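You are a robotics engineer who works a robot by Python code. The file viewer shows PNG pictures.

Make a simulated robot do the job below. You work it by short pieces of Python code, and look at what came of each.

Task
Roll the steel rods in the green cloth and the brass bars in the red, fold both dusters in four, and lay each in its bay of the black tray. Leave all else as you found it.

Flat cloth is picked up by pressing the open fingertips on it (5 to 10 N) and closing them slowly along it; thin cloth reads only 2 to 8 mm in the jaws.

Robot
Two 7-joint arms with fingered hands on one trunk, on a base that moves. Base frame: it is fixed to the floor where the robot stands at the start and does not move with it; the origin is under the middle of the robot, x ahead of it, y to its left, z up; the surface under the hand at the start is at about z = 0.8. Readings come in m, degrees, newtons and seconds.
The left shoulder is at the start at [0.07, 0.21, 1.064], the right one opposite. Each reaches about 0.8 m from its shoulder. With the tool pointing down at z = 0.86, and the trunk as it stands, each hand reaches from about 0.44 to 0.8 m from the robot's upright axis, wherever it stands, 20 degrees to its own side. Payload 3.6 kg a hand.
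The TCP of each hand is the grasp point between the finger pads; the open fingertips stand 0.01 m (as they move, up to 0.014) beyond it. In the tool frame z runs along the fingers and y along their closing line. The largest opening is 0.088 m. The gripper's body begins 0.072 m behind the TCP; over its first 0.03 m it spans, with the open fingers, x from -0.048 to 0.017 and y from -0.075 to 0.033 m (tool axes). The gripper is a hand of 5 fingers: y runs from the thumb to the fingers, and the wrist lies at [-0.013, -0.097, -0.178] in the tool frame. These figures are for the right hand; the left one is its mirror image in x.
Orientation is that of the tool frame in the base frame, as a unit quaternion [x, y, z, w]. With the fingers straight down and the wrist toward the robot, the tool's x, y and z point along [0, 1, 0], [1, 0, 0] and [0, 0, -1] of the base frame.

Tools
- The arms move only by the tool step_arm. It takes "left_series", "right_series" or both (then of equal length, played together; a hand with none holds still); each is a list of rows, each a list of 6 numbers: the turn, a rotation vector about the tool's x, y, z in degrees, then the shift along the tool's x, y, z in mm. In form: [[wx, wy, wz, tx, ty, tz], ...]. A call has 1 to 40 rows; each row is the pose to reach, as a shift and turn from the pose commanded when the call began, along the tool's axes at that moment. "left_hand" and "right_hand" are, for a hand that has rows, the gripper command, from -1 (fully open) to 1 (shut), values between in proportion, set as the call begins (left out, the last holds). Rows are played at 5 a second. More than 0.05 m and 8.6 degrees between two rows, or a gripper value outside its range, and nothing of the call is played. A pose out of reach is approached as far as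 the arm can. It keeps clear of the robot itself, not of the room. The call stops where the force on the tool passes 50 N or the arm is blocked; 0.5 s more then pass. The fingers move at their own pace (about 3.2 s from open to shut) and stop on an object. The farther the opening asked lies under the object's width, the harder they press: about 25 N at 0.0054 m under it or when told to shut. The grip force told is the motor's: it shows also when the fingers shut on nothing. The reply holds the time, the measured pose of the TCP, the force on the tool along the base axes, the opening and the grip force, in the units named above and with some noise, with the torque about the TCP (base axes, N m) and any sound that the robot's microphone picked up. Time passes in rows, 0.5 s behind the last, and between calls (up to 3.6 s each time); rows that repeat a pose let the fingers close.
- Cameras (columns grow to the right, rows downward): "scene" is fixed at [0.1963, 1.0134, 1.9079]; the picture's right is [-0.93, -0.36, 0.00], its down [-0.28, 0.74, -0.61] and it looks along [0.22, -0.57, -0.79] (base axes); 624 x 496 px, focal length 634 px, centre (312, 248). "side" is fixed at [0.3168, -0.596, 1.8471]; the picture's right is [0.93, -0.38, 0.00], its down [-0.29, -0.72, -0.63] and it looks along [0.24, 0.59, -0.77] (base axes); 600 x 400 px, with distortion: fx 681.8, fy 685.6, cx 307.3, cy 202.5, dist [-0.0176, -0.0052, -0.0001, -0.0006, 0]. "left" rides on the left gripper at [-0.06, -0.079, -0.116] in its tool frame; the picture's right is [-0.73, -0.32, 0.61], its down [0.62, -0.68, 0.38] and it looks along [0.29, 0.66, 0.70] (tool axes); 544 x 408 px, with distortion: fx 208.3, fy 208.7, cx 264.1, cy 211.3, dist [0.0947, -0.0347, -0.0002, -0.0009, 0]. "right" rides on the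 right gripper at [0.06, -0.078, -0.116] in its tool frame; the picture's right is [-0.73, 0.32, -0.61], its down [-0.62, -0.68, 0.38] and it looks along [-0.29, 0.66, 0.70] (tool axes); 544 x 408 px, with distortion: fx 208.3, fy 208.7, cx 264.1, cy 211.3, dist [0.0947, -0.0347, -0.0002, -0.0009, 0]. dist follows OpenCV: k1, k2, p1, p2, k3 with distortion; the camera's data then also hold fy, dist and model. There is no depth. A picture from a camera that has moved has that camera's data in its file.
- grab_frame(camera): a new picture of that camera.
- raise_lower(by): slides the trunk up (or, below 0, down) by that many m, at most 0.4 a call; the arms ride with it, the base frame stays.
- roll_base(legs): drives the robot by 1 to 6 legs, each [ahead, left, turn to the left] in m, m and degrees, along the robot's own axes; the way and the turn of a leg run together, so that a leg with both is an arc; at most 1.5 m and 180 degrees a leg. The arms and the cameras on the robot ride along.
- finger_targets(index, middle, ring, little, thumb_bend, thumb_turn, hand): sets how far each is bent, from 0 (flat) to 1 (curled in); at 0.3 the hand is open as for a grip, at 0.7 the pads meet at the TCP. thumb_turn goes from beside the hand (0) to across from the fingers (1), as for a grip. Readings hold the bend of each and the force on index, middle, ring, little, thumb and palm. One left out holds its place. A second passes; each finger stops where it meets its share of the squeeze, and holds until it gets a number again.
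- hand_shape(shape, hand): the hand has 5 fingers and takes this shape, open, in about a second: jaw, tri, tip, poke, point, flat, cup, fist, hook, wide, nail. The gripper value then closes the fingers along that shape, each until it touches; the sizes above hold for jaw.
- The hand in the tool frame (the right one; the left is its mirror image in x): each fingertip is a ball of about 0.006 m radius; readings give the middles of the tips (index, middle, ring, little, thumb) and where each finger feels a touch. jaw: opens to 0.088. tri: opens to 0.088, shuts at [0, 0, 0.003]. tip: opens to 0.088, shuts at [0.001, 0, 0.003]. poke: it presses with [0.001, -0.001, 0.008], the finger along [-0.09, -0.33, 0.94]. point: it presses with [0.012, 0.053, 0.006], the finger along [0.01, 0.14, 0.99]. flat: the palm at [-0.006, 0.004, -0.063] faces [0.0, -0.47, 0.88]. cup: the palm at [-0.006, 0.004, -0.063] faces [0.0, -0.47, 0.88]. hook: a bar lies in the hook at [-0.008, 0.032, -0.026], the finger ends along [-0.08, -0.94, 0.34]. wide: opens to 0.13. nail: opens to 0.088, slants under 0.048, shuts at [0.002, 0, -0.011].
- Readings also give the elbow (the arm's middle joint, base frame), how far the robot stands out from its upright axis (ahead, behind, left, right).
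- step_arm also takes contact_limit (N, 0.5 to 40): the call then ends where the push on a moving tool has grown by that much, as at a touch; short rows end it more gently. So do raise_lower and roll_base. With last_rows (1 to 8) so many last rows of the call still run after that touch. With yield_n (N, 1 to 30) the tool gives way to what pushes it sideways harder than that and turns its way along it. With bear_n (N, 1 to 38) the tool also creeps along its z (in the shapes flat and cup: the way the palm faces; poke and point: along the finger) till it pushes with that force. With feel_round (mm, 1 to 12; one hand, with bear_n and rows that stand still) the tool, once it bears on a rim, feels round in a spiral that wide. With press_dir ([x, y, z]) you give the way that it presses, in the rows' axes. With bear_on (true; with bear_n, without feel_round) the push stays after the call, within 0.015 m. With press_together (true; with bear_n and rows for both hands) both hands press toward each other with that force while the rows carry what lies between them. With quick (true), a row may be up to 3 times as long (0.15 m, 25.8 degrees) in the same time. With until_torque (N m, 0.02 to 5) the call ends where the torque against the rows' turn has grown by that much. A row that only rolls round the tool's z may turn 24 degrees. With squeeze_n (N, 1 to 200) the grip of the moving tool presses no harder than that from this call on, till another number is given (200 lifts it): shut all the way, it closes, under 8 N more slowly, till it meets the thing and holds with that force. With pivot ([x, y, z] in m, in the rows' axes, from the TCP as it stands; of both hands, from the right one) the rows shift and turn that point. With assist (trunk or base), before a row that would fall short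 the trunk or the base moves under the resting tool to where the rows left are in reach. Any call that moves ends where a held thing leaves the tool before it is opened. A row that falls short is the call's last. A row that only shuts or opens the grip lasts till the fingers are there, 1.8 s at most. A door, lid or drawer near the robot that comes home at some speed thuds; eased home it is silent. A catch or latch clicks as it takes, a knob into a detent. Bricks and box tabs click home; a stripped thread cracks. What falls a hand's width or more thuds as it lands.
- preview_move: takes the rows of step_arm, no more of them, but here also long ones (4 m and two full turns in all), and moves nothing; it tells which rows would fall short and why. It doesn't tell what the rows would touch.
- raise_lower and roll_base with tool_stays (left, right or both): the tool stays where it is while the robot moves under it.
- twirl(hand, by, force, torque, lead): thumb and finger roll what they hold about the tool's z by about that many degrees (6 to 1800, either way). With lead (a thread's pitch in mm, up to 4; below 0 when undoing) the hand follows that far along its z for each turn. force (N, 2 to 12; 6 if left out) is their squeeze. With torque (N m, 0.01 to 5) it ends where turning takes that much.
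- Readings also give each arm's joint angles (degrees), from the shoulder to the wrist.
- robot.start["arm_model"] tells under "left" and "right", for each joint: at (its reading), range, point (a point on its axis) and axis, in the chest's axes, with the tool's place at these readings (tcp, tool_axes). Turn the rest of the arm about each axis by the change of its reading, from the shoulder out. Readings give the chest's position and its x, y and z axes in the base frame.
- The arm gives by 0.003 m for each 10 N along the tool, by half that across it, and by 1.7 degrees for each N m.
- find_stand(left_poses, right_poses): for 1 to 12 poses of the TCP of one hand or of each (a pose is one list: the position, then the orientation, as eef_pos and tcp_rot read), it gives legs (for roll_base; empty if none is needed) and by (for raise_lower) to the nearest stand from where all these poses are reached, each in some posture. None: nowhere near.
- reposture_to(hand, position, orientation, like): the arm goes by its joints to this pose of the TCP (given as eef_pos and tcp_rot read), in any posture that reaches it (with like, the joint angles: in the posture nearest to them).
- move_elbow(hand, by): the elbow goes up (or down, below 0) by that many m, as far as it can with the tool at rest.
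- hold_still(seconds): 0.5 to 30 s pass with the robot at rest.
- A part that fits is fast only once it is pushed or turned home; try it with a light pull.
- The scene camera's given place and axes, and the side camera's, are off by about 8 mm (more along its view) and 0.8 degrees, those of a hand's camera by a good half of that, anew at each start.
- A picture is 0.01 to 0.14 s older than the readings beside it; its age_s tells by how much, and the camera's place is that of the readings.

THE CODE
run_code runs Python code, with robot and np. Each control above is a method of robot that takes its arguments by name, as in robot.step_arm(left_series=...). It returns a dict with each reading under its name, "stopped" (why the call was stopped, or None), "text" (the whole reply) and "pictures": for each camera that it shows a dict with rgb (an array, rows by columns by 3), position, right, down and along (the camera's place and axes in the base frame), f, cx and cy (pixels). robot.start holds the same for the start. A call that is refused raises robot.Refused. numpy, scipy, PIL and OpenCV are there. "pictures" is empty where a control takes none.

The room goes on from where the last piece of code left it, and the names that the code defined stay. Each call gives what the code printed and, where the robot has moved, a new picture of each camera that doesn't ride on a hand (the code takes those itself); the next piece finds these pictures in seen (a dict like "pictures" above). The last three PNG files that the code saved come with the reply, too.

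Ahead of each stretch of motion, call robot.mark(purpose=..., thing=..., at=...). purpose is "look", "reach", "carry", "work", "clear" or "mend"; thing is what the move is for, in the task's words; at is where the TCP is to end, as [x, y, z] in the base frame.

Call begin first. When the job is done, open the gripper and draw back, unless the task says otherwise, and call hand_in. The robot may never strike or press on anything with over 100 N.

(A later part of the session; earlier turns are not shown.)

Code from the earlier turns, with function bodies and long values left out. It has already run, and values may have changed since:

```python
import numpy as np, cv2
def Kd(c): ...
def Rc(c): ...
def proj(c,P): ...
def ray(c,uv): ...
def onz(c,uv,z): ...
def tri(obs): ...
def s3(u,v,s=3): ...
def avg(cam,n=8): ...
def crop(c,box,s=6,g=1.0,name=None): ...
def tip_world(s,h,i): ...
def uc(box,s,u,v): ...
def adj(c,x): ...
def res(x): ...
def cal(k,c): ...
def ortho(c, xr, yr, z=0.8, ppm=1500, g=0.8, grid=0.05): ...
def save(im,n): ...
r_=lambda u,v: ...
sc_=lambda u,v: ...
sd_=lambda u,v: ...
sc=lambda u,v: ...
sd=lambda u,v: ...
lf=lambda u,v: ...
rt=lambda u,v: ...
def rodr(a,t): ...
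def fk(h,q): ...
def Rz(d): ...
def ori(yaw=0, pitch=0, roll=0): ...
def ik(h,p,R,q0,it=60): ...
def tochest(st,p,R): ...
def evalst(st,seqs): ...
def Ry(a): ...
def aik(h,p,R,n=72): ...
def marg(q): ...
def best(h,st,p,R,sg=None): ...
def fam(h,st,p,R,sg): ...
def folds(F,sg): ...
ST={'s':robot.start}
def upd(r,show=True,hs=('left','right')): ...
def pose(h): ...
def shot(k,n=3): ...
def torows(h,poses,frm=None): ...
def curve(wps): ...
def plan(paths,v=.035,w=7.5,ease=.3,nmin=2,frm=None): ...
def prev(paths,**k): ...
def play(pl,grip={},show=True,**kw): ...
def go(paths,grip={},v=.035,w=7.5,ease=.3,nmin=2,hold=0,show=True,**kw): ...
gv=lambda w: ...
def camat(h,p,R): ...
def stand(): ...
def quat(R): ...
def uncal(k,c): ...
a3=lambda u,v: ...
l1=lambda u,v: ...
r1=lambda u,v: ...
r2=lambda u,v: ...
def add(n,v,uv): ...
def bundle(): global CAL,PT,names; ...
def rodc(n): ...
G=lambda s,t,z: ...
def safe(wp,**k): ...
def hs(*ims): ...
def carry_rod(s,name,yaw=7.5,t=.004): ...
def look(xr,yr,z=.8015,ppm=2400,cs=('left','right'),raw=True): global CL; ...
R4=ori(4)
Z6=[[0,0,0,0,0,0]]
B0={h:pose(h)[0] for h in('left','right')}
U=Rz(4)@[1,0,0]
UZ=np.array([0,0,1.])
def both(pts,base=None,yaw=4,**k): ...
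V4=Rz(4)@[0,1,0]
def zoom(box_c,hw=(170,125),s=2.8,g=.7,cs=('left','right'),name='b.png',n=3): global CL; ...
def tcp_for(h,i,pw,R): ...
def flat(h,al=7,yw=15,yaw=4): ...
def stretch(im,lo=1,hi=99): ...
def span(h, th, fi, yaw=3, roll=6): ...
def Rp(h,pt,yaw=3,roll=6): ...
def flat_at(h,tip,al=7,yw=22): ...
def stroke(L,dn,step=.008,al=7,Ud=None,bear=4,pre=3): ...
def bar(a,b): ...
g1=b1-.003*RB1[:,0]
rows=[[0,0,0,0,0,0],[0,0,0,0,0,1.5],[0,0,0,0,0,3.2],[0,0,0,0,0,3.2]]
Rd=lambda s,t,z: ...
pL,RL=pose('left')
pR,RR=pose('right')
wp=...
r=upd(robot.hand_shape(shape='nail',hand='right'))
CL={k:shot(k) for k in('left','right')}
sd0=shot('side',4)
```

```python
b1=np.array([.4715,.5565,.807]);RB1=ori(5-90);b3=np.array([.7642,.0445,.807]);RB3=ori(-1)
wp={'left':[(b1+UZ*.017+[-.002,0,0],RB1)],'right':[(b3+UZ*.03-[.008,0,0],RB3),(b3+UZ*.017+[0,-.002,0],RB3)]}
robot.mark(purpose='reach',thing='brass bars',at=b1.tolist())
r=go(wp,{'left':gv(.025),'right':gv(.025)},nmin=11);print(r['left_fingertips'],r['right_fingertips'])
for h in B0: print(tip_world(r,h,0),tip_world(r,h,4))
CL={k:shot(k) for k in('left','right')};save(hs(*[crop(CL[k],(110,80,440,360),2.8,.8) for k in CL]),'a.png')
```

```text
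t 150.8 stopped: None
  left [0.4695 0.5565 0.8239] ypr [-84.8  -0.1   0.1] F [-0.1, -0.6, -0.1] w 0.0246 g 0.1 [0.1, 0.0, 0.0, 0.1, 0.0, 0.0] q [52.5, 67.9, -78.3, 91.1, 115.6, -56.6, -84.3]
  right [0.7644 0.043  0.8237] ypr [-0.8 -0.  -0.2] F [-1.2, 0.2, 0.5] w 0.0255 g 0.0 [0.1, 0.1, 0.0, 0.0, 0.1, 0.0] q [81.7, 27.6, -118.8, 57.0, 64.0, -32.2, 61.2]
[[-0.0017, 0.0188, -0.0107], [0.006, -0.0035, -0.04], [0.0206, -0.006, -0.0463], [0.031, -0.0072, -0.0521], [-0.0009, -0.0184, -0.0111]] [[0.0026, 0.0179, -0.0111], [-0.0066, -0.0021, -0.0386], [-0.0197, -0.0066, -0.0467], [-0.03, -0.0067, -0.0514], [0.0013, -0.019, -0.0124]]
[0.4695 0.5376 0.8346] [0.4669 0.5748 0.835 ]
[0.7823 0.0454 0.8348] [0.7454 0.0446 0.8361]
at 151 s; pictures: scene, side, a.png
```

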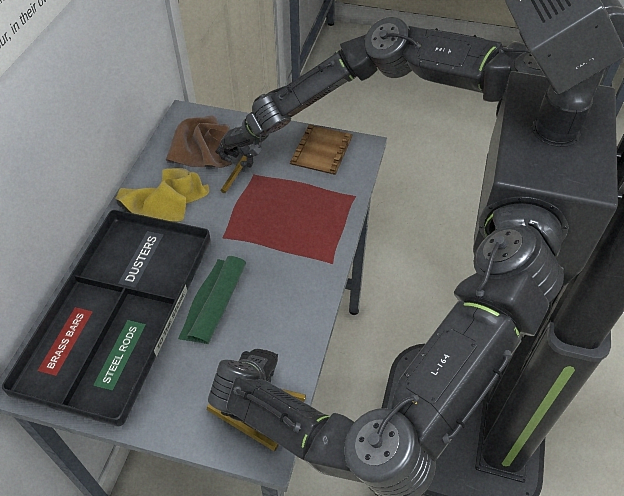

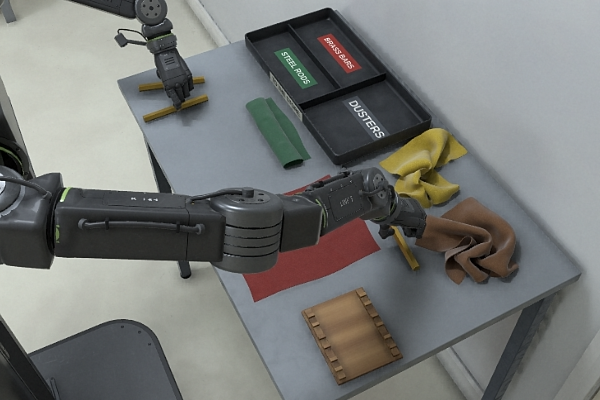

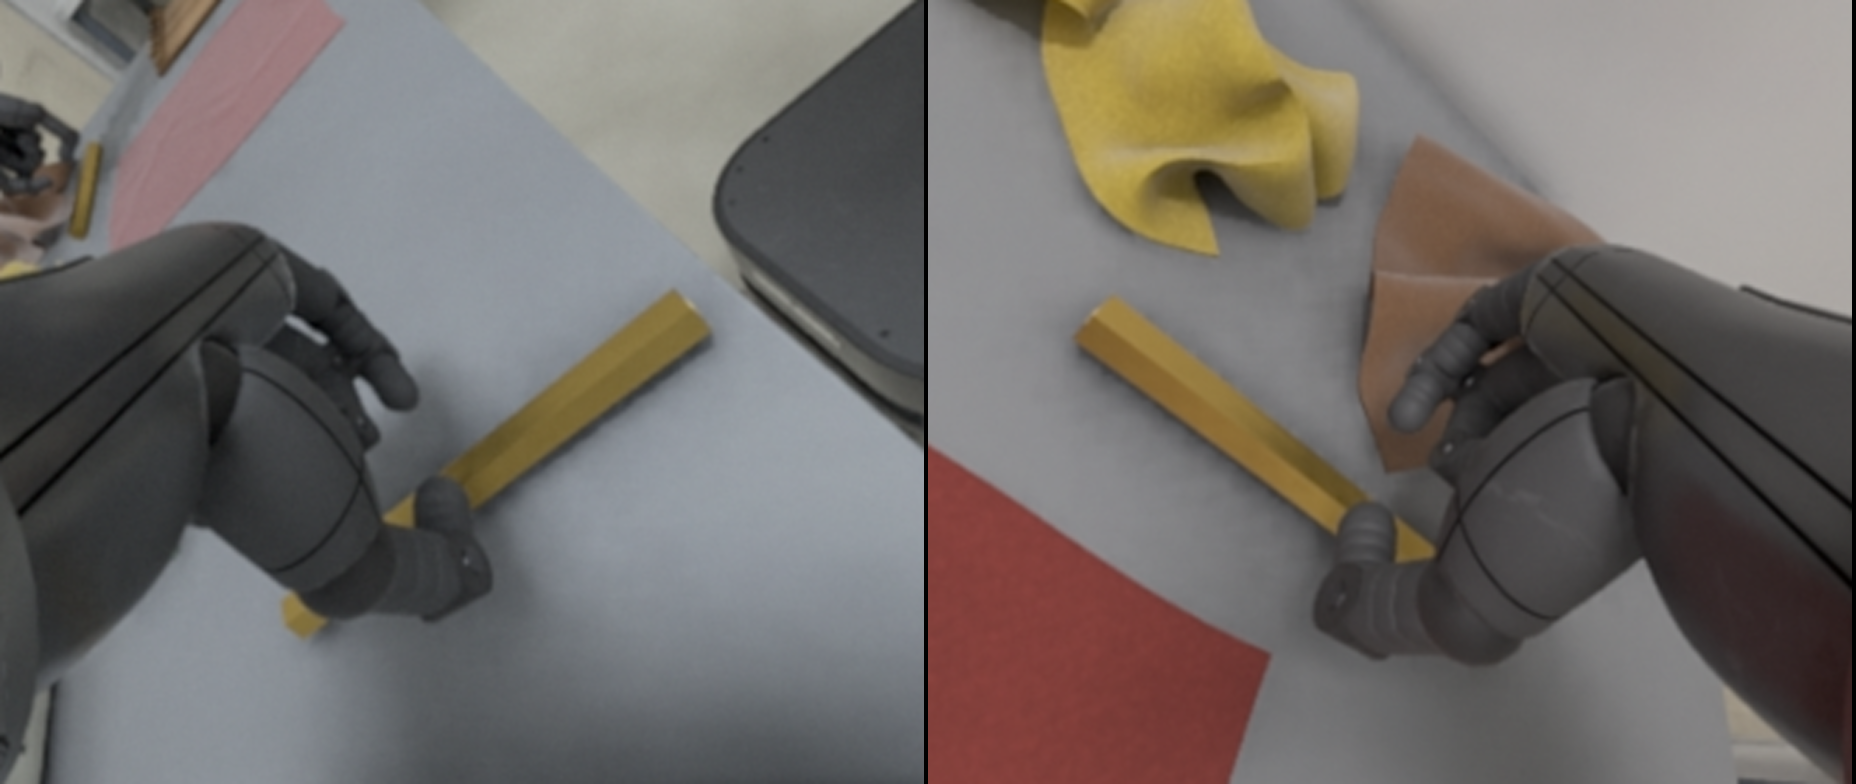

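```python
def nail_grab(tg,sq=6):
    # tg: hand -> (centre xy, R)
    wp={}
    for h,(c,R) in tg.items():
        f=np.array(ST['s'][h+'_fingertips']);m=(f[0]+f[4])/2
        wp[h]=[(np.r_[c[:2],.8095]-R@m,R)]
    go(wp,v=.01,show=False)
    z={h+'_series':Z6*5 for h in tg}
    r=upd(robot.step_arm(**z,bear_n=3),True,tuple(tg))
    r=upd(robot.step_arm(**{h+'_series':Z6*7 for h in tg},**{h+'_hand':1 for h in tg},bear_n=3,squeeze_n=sq),True,tuple(tg))
    for h in tg: print(tip_world(r,h,0),tip_world(r,h,4))
    r=upd(robot.step_arm(**{h+'_series':[[0,0,0,0,0,-d] for d in (4,10,18,26)] for h in tg}),True,tuple(tg))
    for h in tg: print(tip_world(r,h,0),tip_world(r,h,4))
    return r
r=nail_grab({'left':(b1,RB1),'right':(b3,RB3)})
CL={k:shot(k) for k in('left','right')};save(hs(*[crop(CL[k],(110,80,440,360),2.8,.8) for k in CL]),'a.png')
```

```text
t 153.6 stopped: None
  left [0.4722 0.5571 0.7955] ypr [-84.8  -0.1   0.1] F [0.0, 0.2, 1.6] w 0.0249 g 0.1 [0.9, 0.0, 0.0, 0.0, 0.0, 0.0] q [49.9, 64.7, -78.3, 86.3, 115.9, -55.2, -87.8]
  right [0.7651 0.0423 0.7949] ypr [-1.1 -0.2  0.3] F [0.7, -0.6, 3.9] w 0.0255 g 0.1 [3.8, 0.1, 0.0, 0.0, 0.0, 0.0] q [77.1, 25.1, -117.8, 50.8, 64.1, -29.1, 60.1]
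t 156.8 stopped: None
  left [0.4722 0.5569 0.7945] ypr [-84.8  -0.    0.1] F [0.9, -0.6, 2.8] w 0.0115 g 5.9 [6.0, 0.1, 0.0, 0.0, 6.0, 0.0] q [49.7, 64.6, -78.2, 86.2, 115.8, -55.2, -87.8]
  right [0.7646 0.0425 0.7947] ypr [-1.1 -0.1  0.2] F [0.2, 0.1, 3.2] w 0.012 g 5.9 [6.2, 0.0, 0.1, 0.0, 6.8, 0.1] q [77.1, 25.1, -117.8, 50.8, 64.3, -29.3, 59.9]
[0.47   0.5467 0.8056] [0.4685 0.5706 0.8059]
[0.7757 0.0455 0.8067] [0.7518 0.0445 0.8065]
t 158.1 stopped: None
  left [0.4728 0.5572 0.819 ] ypr [-84.8  -0.    0.1] F [0.2, 0.2, -2.0] w 0.0081 g 6.0 [4.7, 0.0, 0.0, 0.1, 4.9, 0.0] q [51.4, 67.0, -77.2, 89.8, 115.2, -56.9, -84.8]
  right [0.7648 0.0426 0.8189] ypr [-1.1 -0.1  0.2] F [-0.9, -0.5, -2.5] w 0.0104 g 5.9 [4.4, 0.0, 0.1, 0.0, 4.3, 0.0] q [80.3, 27.7, -117.1, 56.2, 63.1, -32.3, 61.0]
[0.4701 0.5481 0.829 ] [0.4696 0.5706 0.8299]
[0.7754 0.0446 0.8297] [0.752  0.0446 0.8307]
at 158 s; pictures: scene, side, a.png
```

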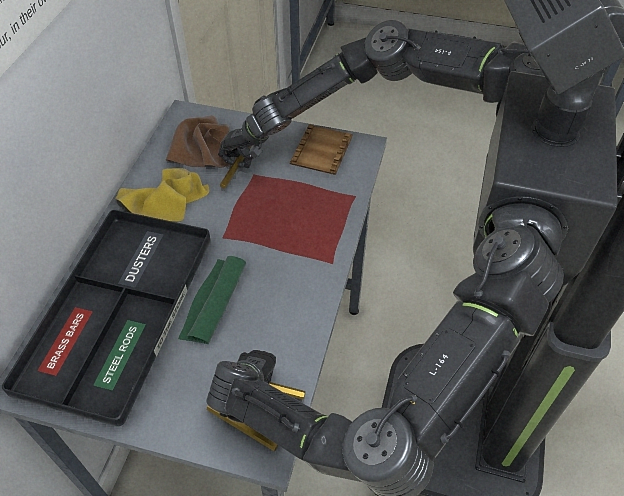

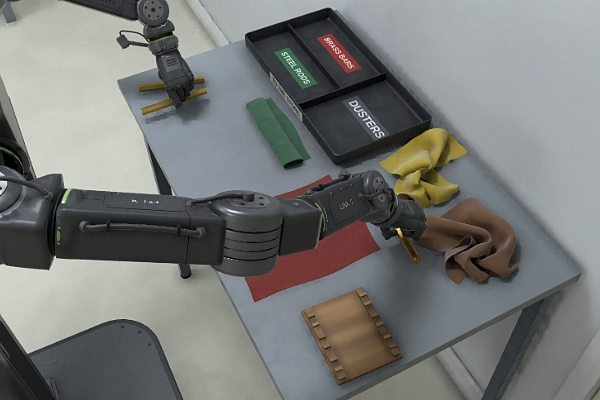

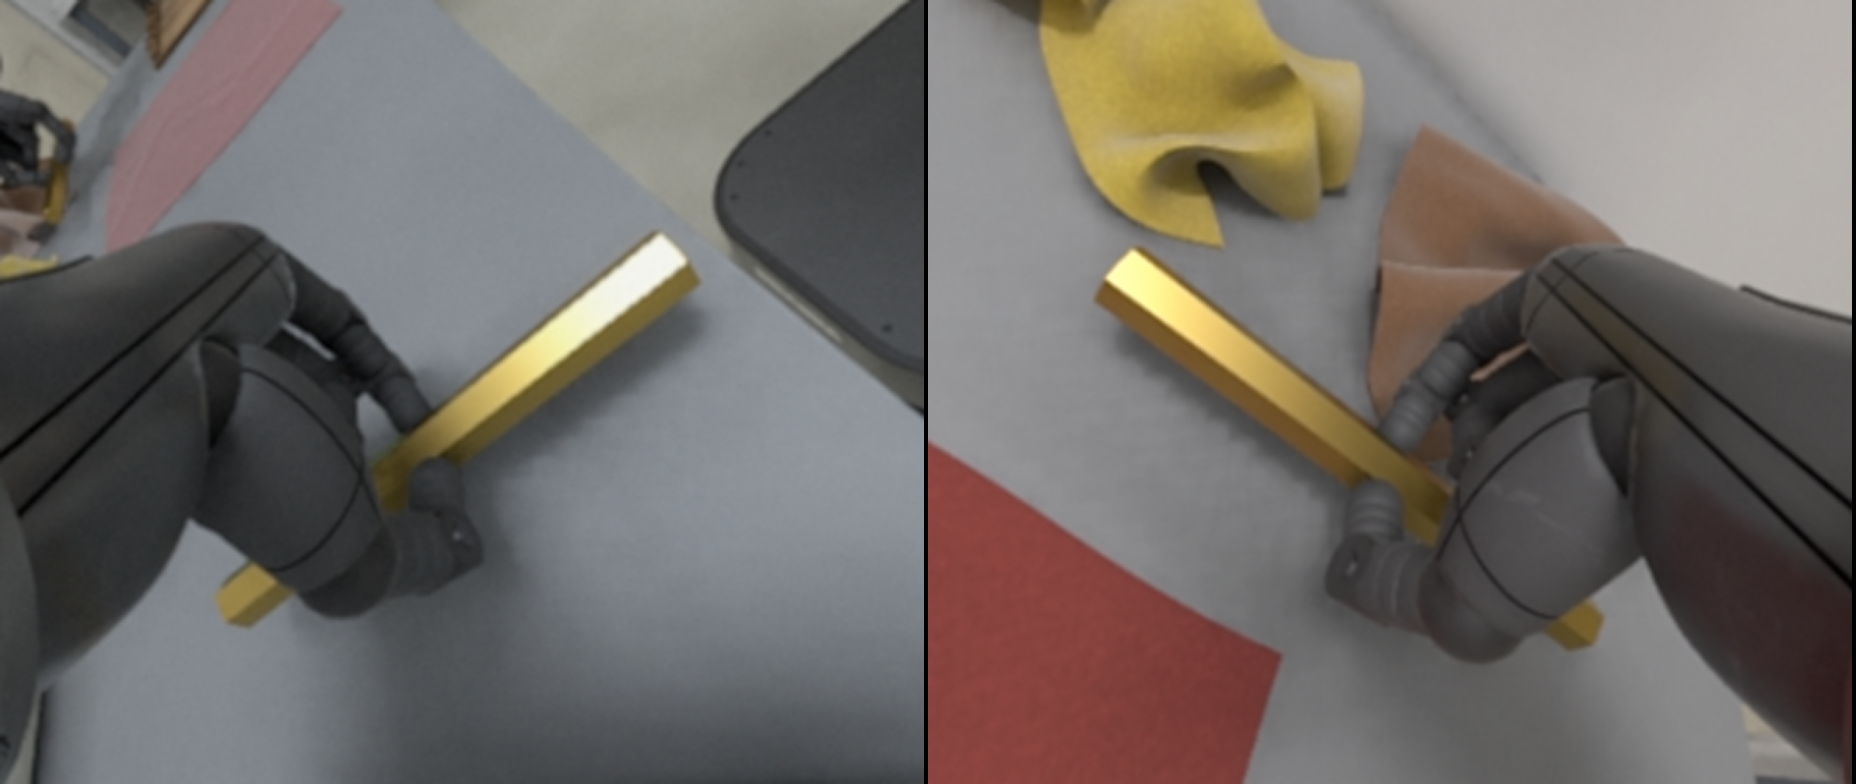

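```python
def mid(h): f=np.array(ST['s'][h+'_fingertips']);return (f[0]+f[4])/2
def at(h,pw,R): return (np.array(pw)-R@mid(h),R)
pL,RL=pose('left');pR,RR=pose('right');RF=ori(4.1,6)
wp={'left':[((.48,.52,.845),ori(-70)),((.51,.41,.85),ori(-35))],'right':[((.72,.07,.835),ori(2)),at('right',Rd(.125,0,.836),RF),at('right',Rd(.120,0,.816),RF)]}
if safe(wp,v=.022,w=5):
    robot.mark(purpose='carry',thing='brass bars',at=Rd(.12,0,.798).tolist())
    r=go(wp,v=.022,w=5,squeeze_n=8)
    CL={k:shot(k) for k in('left','right')};save(hs(ortho(CL['right'],(.45,.68),(.01,.25),z=.816,ppm=3000,grid=.02),crop(CL['left'],(110,80,440,360),2.5,.8)),'a.png')
```

```text
t 161.7 stopped: None
  left [0.5094 0.4095 0.85  ] ypr [-35.2   0.2   0.2] F [-0.1, 0.1, -1.6] w 0.0078 g 7.9 [7.3, 0.0, 0.0, 0.1, 7.4, 0.0] q [52.9, 57.6, -79.8, 116.5, 45.8, -45.9, 28.0]
  right [0.5782 0.1321 0.8052] ypr [ 4.   5.7 -0.1] F [0.1, -0.2, -2.1] w 0.009 g 8.1 [6.3, 0.1, 0.0, 0.1, 6.2, 0.0] q [81.6, 35.8, -119.3, 102.9, 36.2, -55.7, 94.8]
at 162 s; pictures: scene, side, a.png
```

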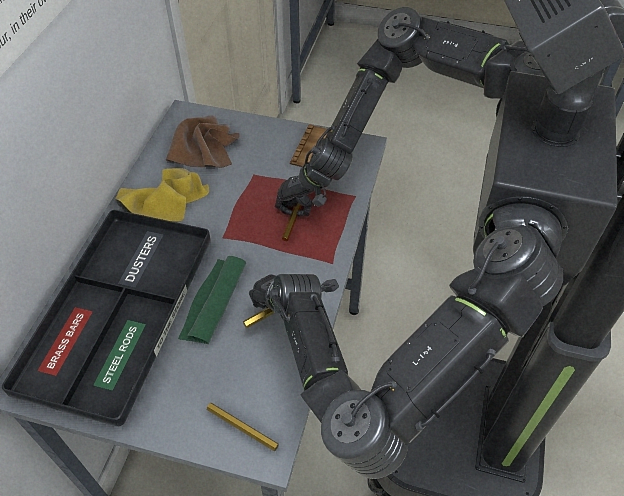

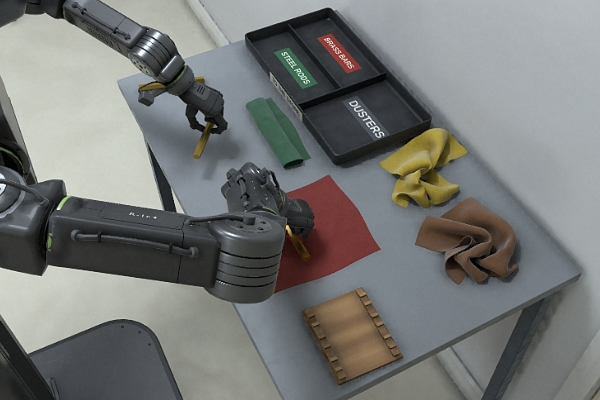

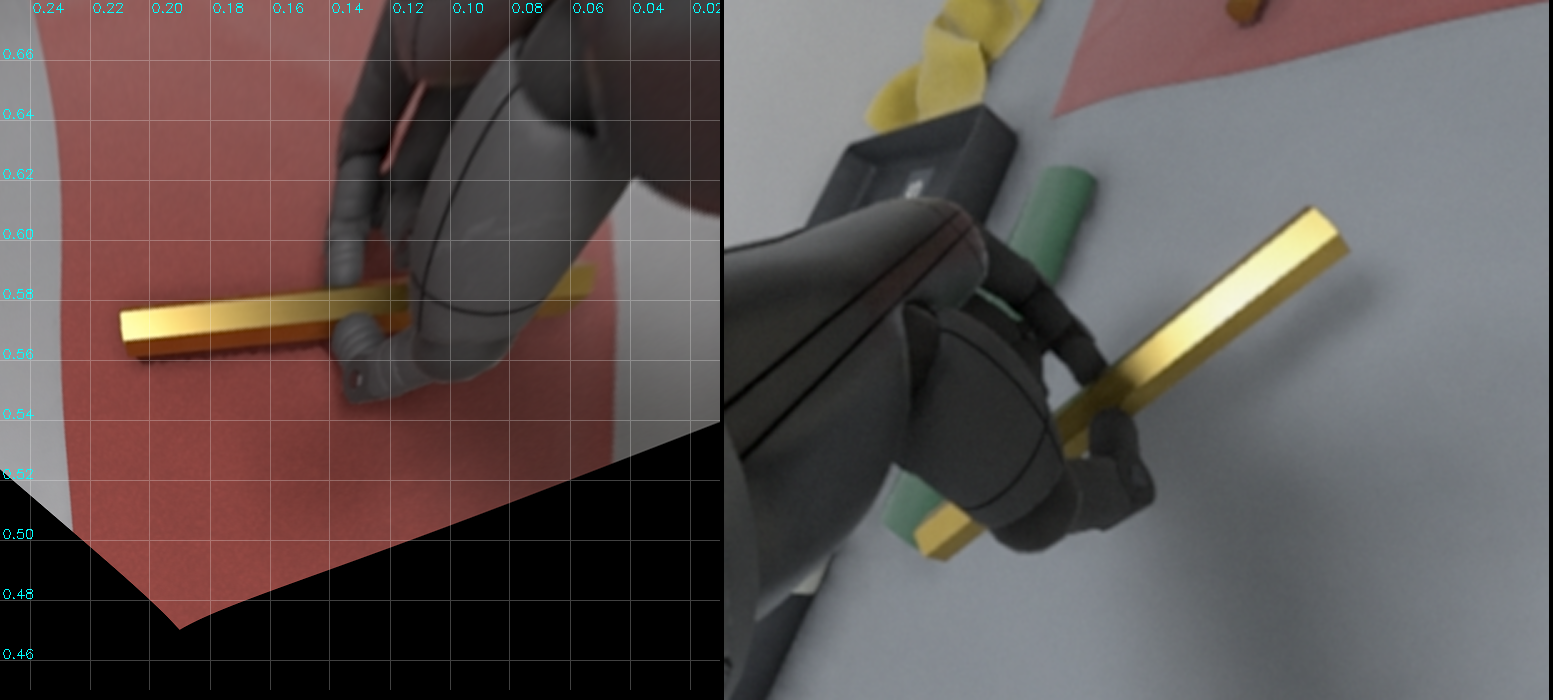

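```python
def setdown(h,pw,R,name,w=.021):
    r=go({h:[at(h,pw,R)]},v=.003,ease=0,contact_limit=3.5)
    print('mid',(tip_world(r,h,0)+tip_world(r,h,4))/2)
    p,R=pose(h);robot.mark(purpose='clear',thing=name,at=(p+UZ*.04).tolist())
    play({h:[(p+UZ*.0005,R)]*3},{h:gv(w)},show=False)
setdown('right',Rd(.1215,.001,.8078),ori(3,6),'brass bar')
pR,RR=pose('right');RM=ori(4.1,-6)
wp={'right':[(pR+UZ*.03,RR),((.55,.04,.86),ori(4)),((.51,-.075,.86),ori(4))],'left':[((.52,.36,.852),ori(-25)),((.54,.25,.85),ori(-5,-3)),at('left',Rd(.093,0,.836),RM),at('left',Rd(.094,0,.817),RM)]}
if safe(wp,v=.025,w=5):
    robot.mark(purpose='carry',thing='second brass bar',at=Rd(.094,0,.798).tolist())
    r=go(wp,v=.025,w=5)
    CL={k:shot(k) for k in('left','right')};save(hs(ortho(CL['left'],(.45,.68),(.01,.25),z=.817,ppm=3000,grid=.02),ortho(CL['left'],(.45,.68),(.01,.25),z=.808,ppm=3000,grid=.02)),'a.png')
```

```text
t 163.3 stopped: stopped in row 4 (right hand): the force on the tool changed by as much as was asked; the commanded pose now lies on the row's line, as far along as the tool got
  right [0.5804 0.1335 0.7987] ypr [3.1 6.5 0.2] F [-1.0, -0.6, -0.4] w 0.0095 g 7.7 [6.8, 0.1, 0.1, 0.0, 7.4, 0.0] q [80.6, 35.0, -118.9, 101.1, 37.2, -55.2, 94.6]
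mid [0.5796 0.136  0.8099]
t 170.9 stopped: None
  right [ 0.5111 -0.0755  0.8602] ypr [4.2 0.2 0. ] F [-0.2, 0.5, -0.7] w 0.0207 g 0.0 [0.1, 0.0, 0.0, 0.0, 0.0, 0.1] q [88.4, 82.3, -123.2, 124.6, 27.3, -43.2, 73.9]
  left [0.5565 0.136  0.8066] ypr [ 4.1 -6.2  0. ] F [0.1, 0.5, -1.9] w 0.0078 g 7.9 [7.1, 0.0, 0.0, 0.0, 7.7, 0.0] q [61.3, -2.1, -100.8, 80.8, 18.3, -79.6, 97.9]
at 171 s; pictures: scene, side, a.png
```

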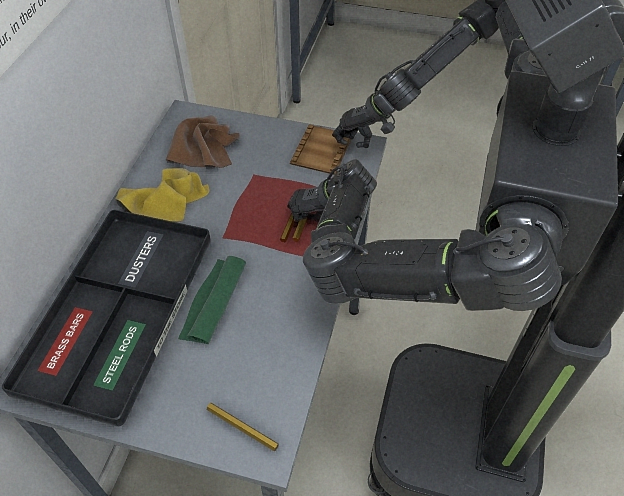

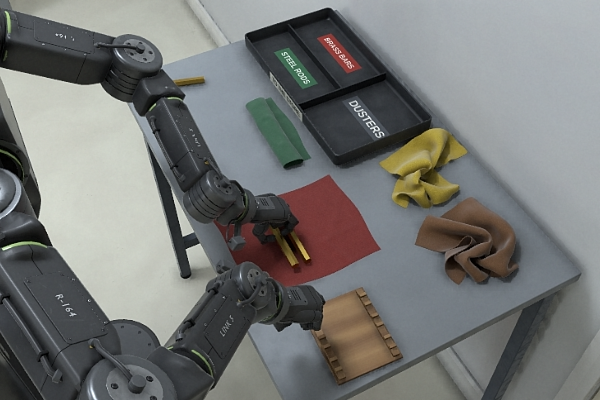

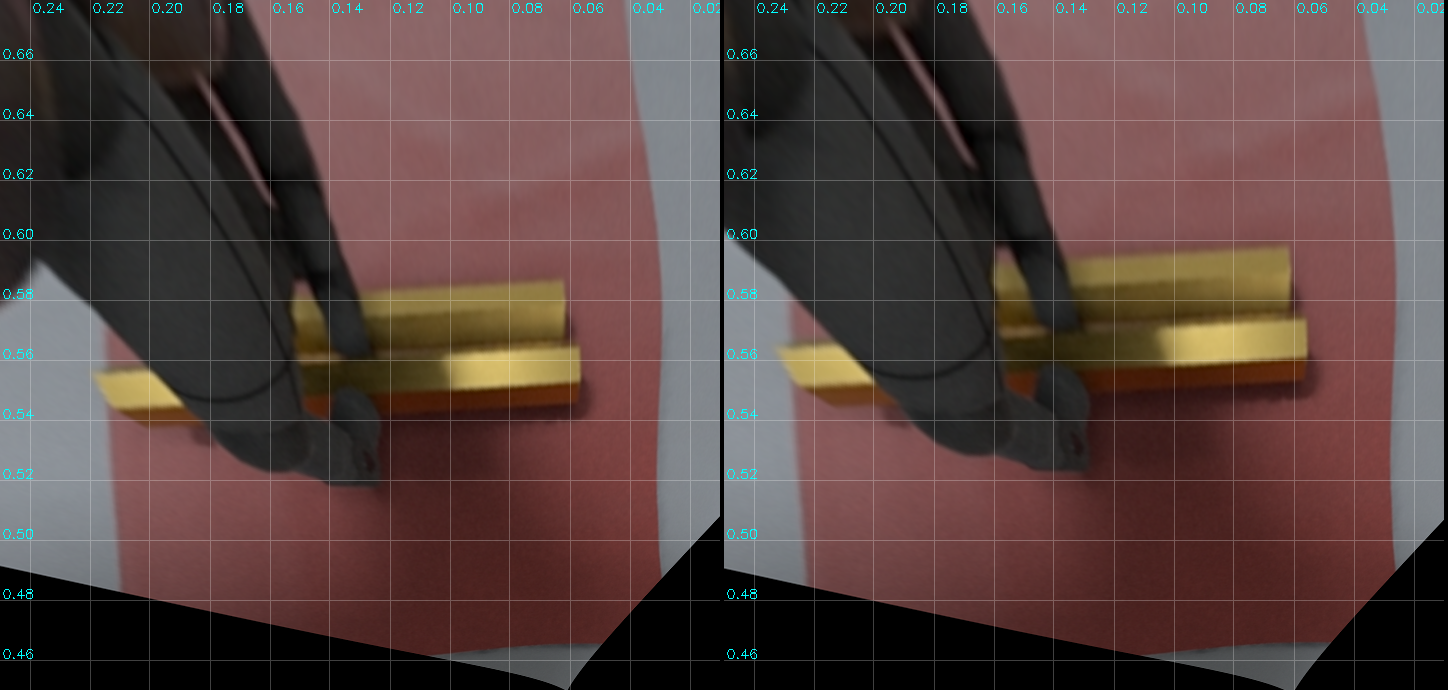

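```python
r=go({'left':[at('left',(.553,.1355,.8078),ori(4.6,-6))]},v=.003,ease=0,contact_limit=3.5)
p,R=pose('left');robot.mark(purpose='clear',thing='second brass bar',at=(p+UZ*.04).tolist())
play({'left':[(p+UZ*.0005-U*.001*i,R) for i in (1,2,2)]},{'left':gv(.018)},show=False)
p,R=pose('left')
b2=np.array([.4845,.6385,.807]);RB2=ori(-11.4-90)
wp={'left':[(p+UZ*.03,R),((.54,.25,.86),ori(-8)),((.50,.50,.86),ori(-70)),(b2+UZ*.045+[0,-.01,0],ori(-98)),(b2+UZ*.017,RB2)]}
if safe(wp,v=.04,w=7):
    robot.mark(purpose='reach',thing='third brass bar',at=b2.tolist())
    pl=plan(wp,v=.04,w=7);play({'left':pl['left'][:4]},show=False) if False else None
    r=go(wp,v=.04,w=7)
    CL={k:shot(k) for k in('left','side')};save(hs(ortho(CL['left'],(.37,.60),(.56,.70),z=.807,ppm=3000,grid=.02),ortho(CL['side'],(.37,.60),(.56,.70),z=.807,ppm=3000,grid=.02),ortho(CL['side'],(.45,.68),(.01,.25),z=.808,ppm=3000,grid=.02)),'a.png')
```

```text
t 172.1 stopped: stopped in row 4 (left hand): the force on the tool changed by as much as was asked; the commanded pose now lies on the row's line, as far along as the tool got
  left [0.5571 0.1362 0.8043] ypr [ 4.3 -6.1  0. ] F [0.0, -0.6, 0.1] w 0.0081 g 7.5 [9.8, 0.1, 0.1, 0.0, 8.1, 0.0] q [59.4, -1.9, -98.7, 80.2, 16.5, -79.9, 96.1]
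t 179.8 stopped: None
  left [0.4839 0.6389 0.824 ] ypr [-101.4   -0.1   -0.2] F [-0.4, -0.2, -0.2] w 0.0182 g 0.0 [0.1, 0.0, 0.0, 0.0, 0.0, 0.1] q [78.2, 60.0, -113.2, 65.9, 137.7, -70.6, -119.1]
at 180 s; pictures: scene, side, a.png
```

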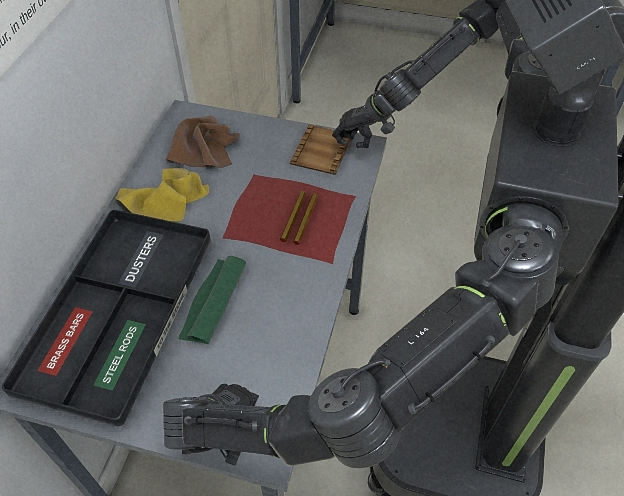

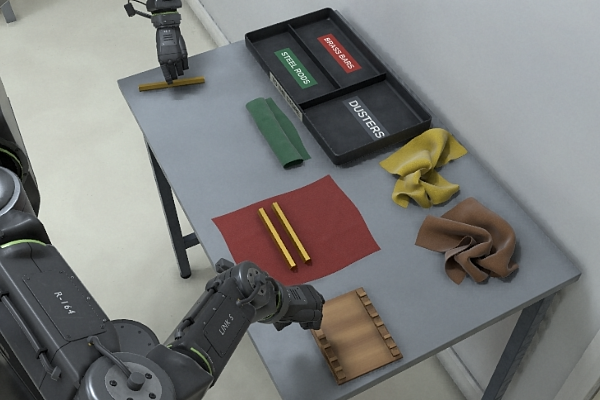

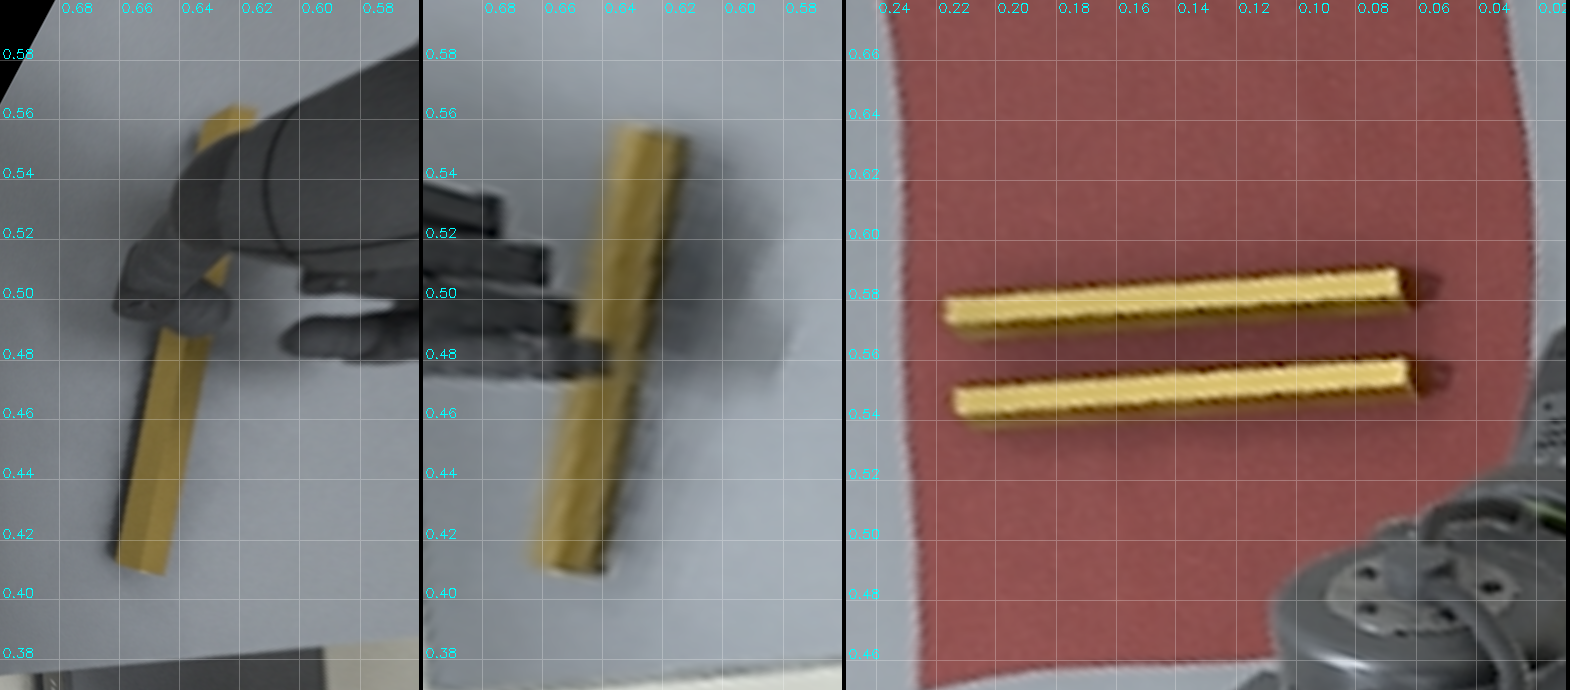

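```python
p,R=pose('left');play({'left':[(p-UZ*.004,R),(p-UZ*.008,R)]},{'left':gv(.025)},show=False)
r=nail_grab({'left':(b2,RB2)})
if not r['stopped'] and r['left_width']>.006:
    RM=ori(4,0)
    wp={'left':[((.50,.52,.85),ori(-72)),((.55,.27,.85),ori(-8)),at('left',(.5645,.139,.84),RM),at('left',(.5645,.138,.826),RM)]}
    if safe(wp,v=.03,w=6):
        robot.mark(purpose='carry',thing='third brass bar',at=[.5645,.138,.806])
        r=go(wp,v=.03,w=6,squeeze_n=8)
        CL={k:shot(k) for k in('left','scene')};save(hs(ortho(CL['left'],(.45,.68),(.01,.25),z=.826,ppm=3000,grid=.02),ortho(CL['left'],(.45,.68),(.01,.25),z=.808,ppm=3000,grid=.02)),'a.png')
```

```text
t 182.7 stopped: None
  left [0.4865 0.6373 0.7958] ypr [-101.4    0.1    0.2] F [0.2, -0.5, 1.9] w 0.0246 g 0.0 [1.7, 0.0, 0.1, 0.0, 0.1, 0.0] q [73.4, 56.9, -111.6, 60.9, 138.9, -69.3, -122.3]
t 185.7 stopped: None
  left [0.4863 0.6371 0.7946] ypr [-101.4    0.1    0.1] F [0.2, -0.3, 2.7] w 0.0112 g 6.0 [7.6, 0.0, 0.1, 0.1, 6.9, 0.1] q [73.1, 56.8, -111.5, 60.9, 138.7, -69.2, -122.3]
[0.4814 0.6285 0.8061] [0.4869 0.6512 0.8067]
t 187.0 stopped: None
  left [0.4857 0.6378 0.8189] ypr [-101.4    0.1    0.2] F [-0.2, 0.4, -2.0] w 0.0084 g 5.7 [4.9, 0.0, 0.1, 0.0, 5.0, 0.0] q [76.3, 59.8, -110.9, 65.4, 136.5, -70.4, -119.0]
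[0.4814 0.6299 0.8294] [0.4863 0.6519 0.831 ]
t 194.5 stopped: None
  left [0.5681 0.1399 0.8154] ypr [3.9 0.3 0. ] F [0.0, -0.7, -2.1] w 0.0064 g 7.8 [7.6, 0.0, 0.0, 0.0, 8.1, 0.1] q [64.9, -1.9, -99.2, 77.9, 28.8, -76.2, 92.8]
at 194 s; pictures: scene, side, a.png
```

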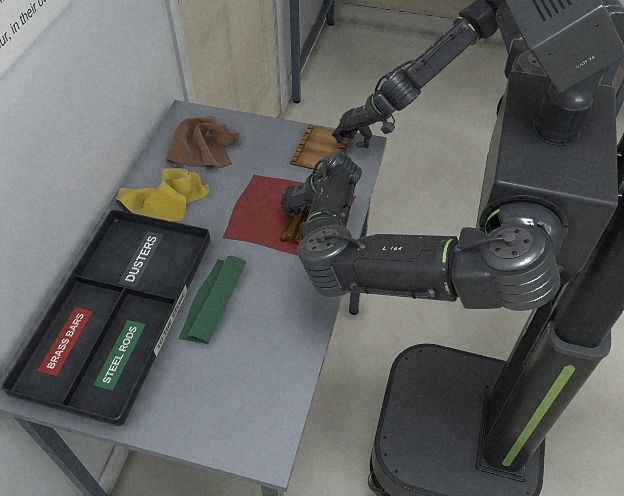

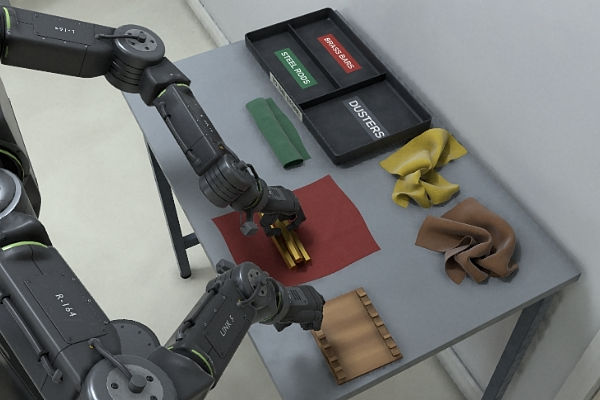

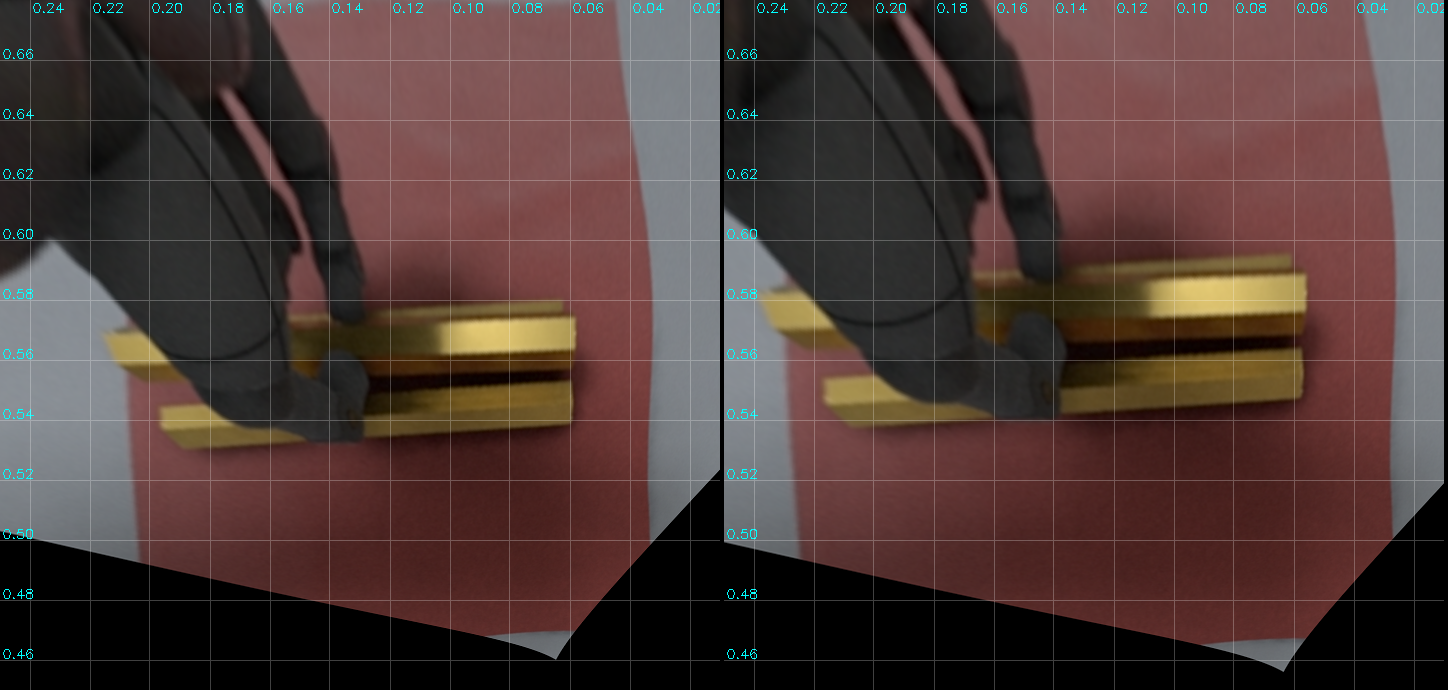

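```python
r=go({'left':[at('left',(.5655,.1385,.816),ori(5,0))]},v=.003,ease=0,contact_limit=3)
p,R=pose('left');robot.mark(purpose='clear',thing='third brass bar',at=(p+UZ*.04).tolist())
play({'left':[(p+UZ*.001,R)]*3},{'left':gv(.018)},show=False)
p,R=pose('left')
wp={'left':[(p+UZ*.025,R),((.49,.205,.845),R4)],'right':[((.495,.035,.85),R4)]}
if safe(wp,v=.025):
    robot.mark(purpose='reach',thing='near hem of the red cloth',at=[.485,.047,.811])
    go(wp,v=.025,show=False)
    upd(robot.hand_shape(shape='jaw',hand='left'),False);upd(robot.hand_shape(shape='jaw',hand='right'),False)
    go({'left':[((.473,.212,.826),R4)],'right':[((.486,.047,.826),R4)]},{'left':gv(.021),'right':gv(.021)},nmin=11)
    look((.42,.63),(0.0,.26),ppm=3000,raw=False);save(hs(*[ortho(CL[k],(.52,.62),(0.0,.26),z=.808,ppm=3000,grid=.02) for k in CL]),'b.png')
```

```text
t 196.0 stopped: stopped in row 4 (left hand): the force on the tool changed by as much as was asked; the commanded pose now lies on the row's line, as far along as the tool got
  left [0.5671 0.1415 0.8094] ypr [ 4.9 -0.2 -0.1] F [-0.2, 1.0, 0.4] w 0.007 g 8.1 [8.9, 0.0, 0.0, 0.1, 9.5, 0.0] q [61.4, -1.6, -96.3, 77.5, 24.8, -77.5, 91.6]
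t 204.2 stopped: None
  left [0.4732 0.2122 0.826 ] ypr [3.8 0.2 0.1] F [0.4, -0.3, 0.2] w 0.0216 g 0.2 [0.1, 0.0, 0.0, 0.1, 0.0, 0.0] q [83.5, 5.7, -122.9, 109.8, 35.5, -78.6, 122.8]
  right [0.4864 0.0469 0.8258] ypr [3.7 0.2 0. ] F [-0.5, -0.8, 0.7] w 0.0207 g 0.0 [0.0, 0.0, 0.0, 0.1, 0.0, 0.0] q [76.7, 59.9, -120.3, 128.8, 14.0, -63.3, 99.1]
at 204 s; pictures: scene, side, a.png, b.png
```

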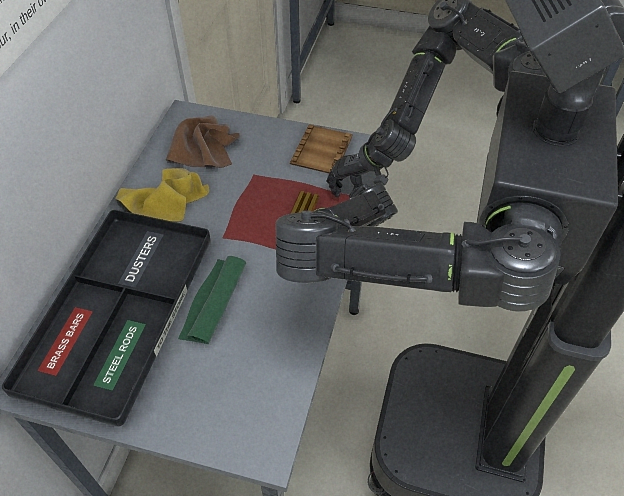

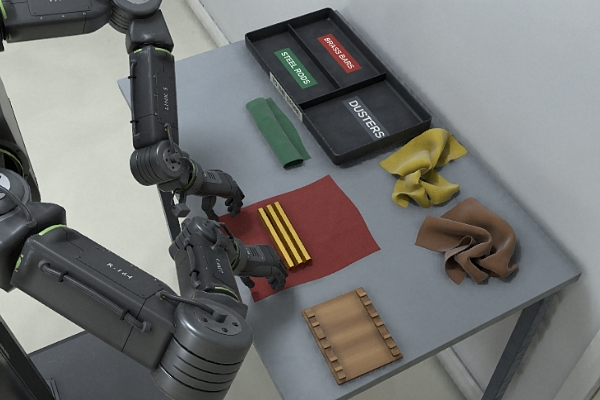

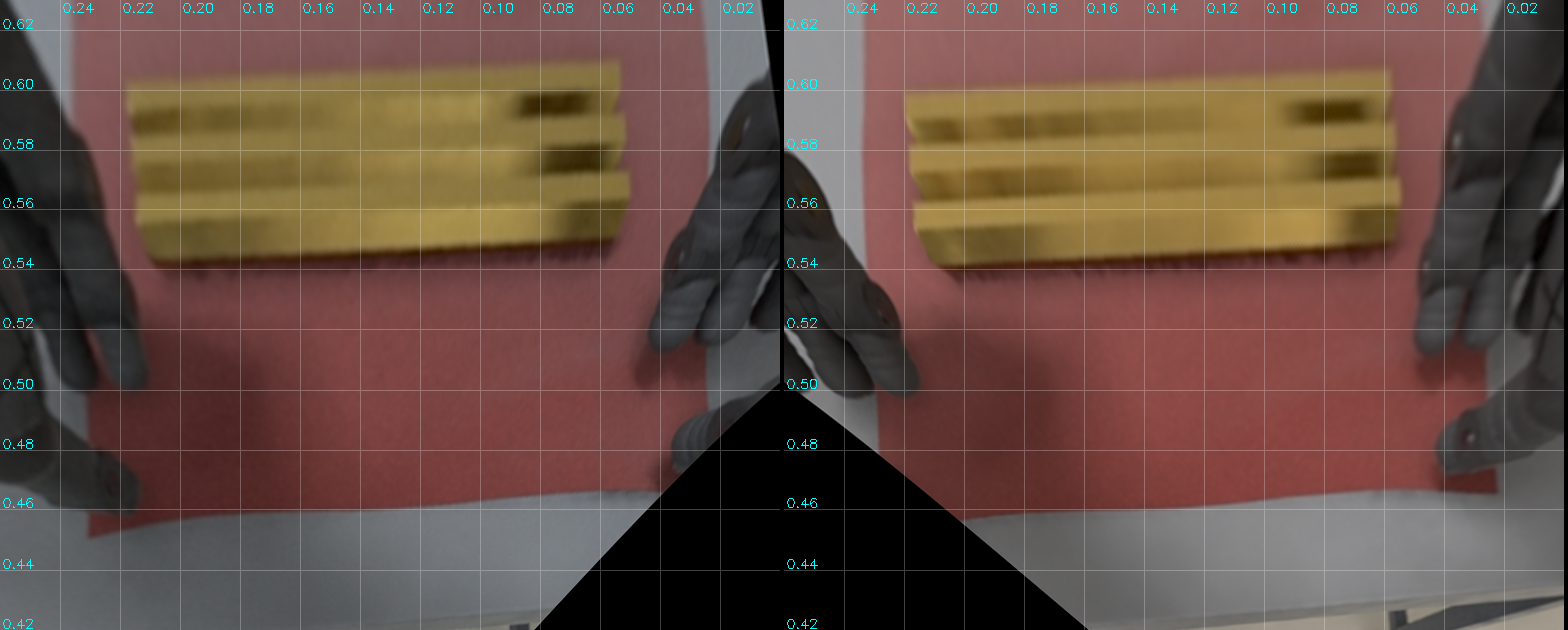

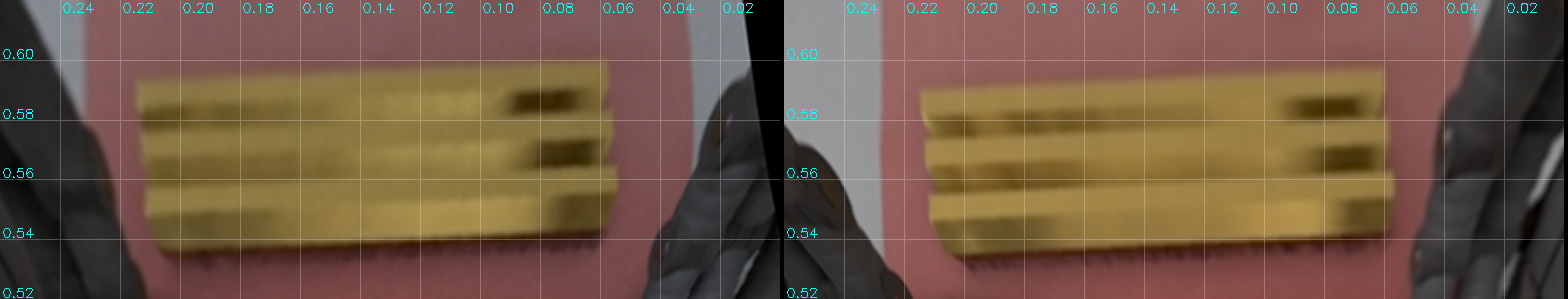

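```python
go({'left':[((.4768,.212,.8125),R4)],'right':[((.4878,.047,.8125),R4)]},v=.008,ease=0,show=False)
robot.mark(purpose='work',thing='pinch up the near hem of the red cloth',at=[.496,.047,.811])
r=upd(robot.step_arm(left_series=Z6*3,right_series=Z6*3,bear_n=6),False)
rows=[[0,0,0,0,min(8,1.6*(i+1)),0] for i in range(9)]
r=upd(robot.step_arm(left_series=rows,right_series=rows,left_hand=1,right_hand=1,bear_n=6,squeeze_n=7));print(r['left_fingertips'],r['right_fingertips'])
B0={h:pose(h)[0] for h in('left','right')}
B0['left']=B0['left']-.001*V4;B0['right']=B0['right']+.001*V4
robot.mark(purpose='work',thing='fold the red hem over the brass bars',at=(B0['right']+U*.096+UZ*.018).tolist())
r=both([(3,12,0),(14,30,2),(32,43,5)],v=.01,squeeze_n=11);print(r['left_fingertips'],r['right_fingertips'])
zoom([.55,.13,.81])
```

```text
t 208.2 stopped: None
  left [0.4839 0.2119 0.8108] ypr [ 3.8 -0.3 -0.2] F [-0.5, -0.8, 4.8] w 0.0 g 7.1 [0.1, 0.0, 0.0, 0.0, 0.4, 0.0] q [81.3, 5.6, -123.5, 105.9, 33.4, -76.3, 121.8]
  right [0.4952 0.0491 0.8107] ypr [ 4.3 -0.4  0.4] F [-2.2, 1.9, 5.8] w 0.0 g 6.8 [0.0, 0.1, 0.0, 0.1, 0.0, 0.0] q [74.4, 58.2, -119.6, 124.9, 12.4, -60.7, 99.7]
[[-0.0055, 0.003, 0.0037], [0.0096, 0.0008, 0.004], [0.0243, -0.0011, -0.0003], [0.0346, 0.0004, -0.0108], [0.0001, -0.0065, 0.0042]] [[0.0042, -0.0021, 0.0023], [-0.0101, 0.0013, 0.0046], [-0.0234, -0.0017, -0.0002], [-0.0349, -0.0007, -0.0094], [-0.002, -0.0071, 0.0027]]
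t 210.3 stopped: None
  left [0.5166 0.2136 0.852 ] ypr [4.2 5.1 0.1] F [0.0, -0.2, -0.3] w 0.0 g 11.0 [0.0, 0.0, 0.1, 0.0, 0.0, 0.1] q [87.1, 8.2, -118.1, 103.2, 46.1, -71.5, 111.3]
  right [0.5276 0.0509 0.8512] ypr [ 3.8  4.9 -0.2] F [-0.7, -0.7, 0.2] w 0.0 g 10.9 [0.0, 0.1, 0.1, 0.1, 0.0, 0.1] q [83.0, 57.3, -116.3, 122.4, 32.1, -60.0, 88.3]
[[-0.0104, 0.001, 0.0029], [0.0096, -0.0002, 0.0025], [0.0243, -0.0011, -0.0003], [0.0346, 0.0004, -0.0108], [-0.0006, -0.0051, 0.0035]] [[0.0049, -0.0025, 0.0022], [-0.01, 0.003, 0.0044], [-0.0234, -0.0017, -0.0002], [-0.0349, -0.0007, -0.0094], [-0.0018, -0.0034, 0.002]]
left box 183 46 s 2.8
right box 12 55 s 2.8
at 210 s; pictures: scene, side, b.png
```

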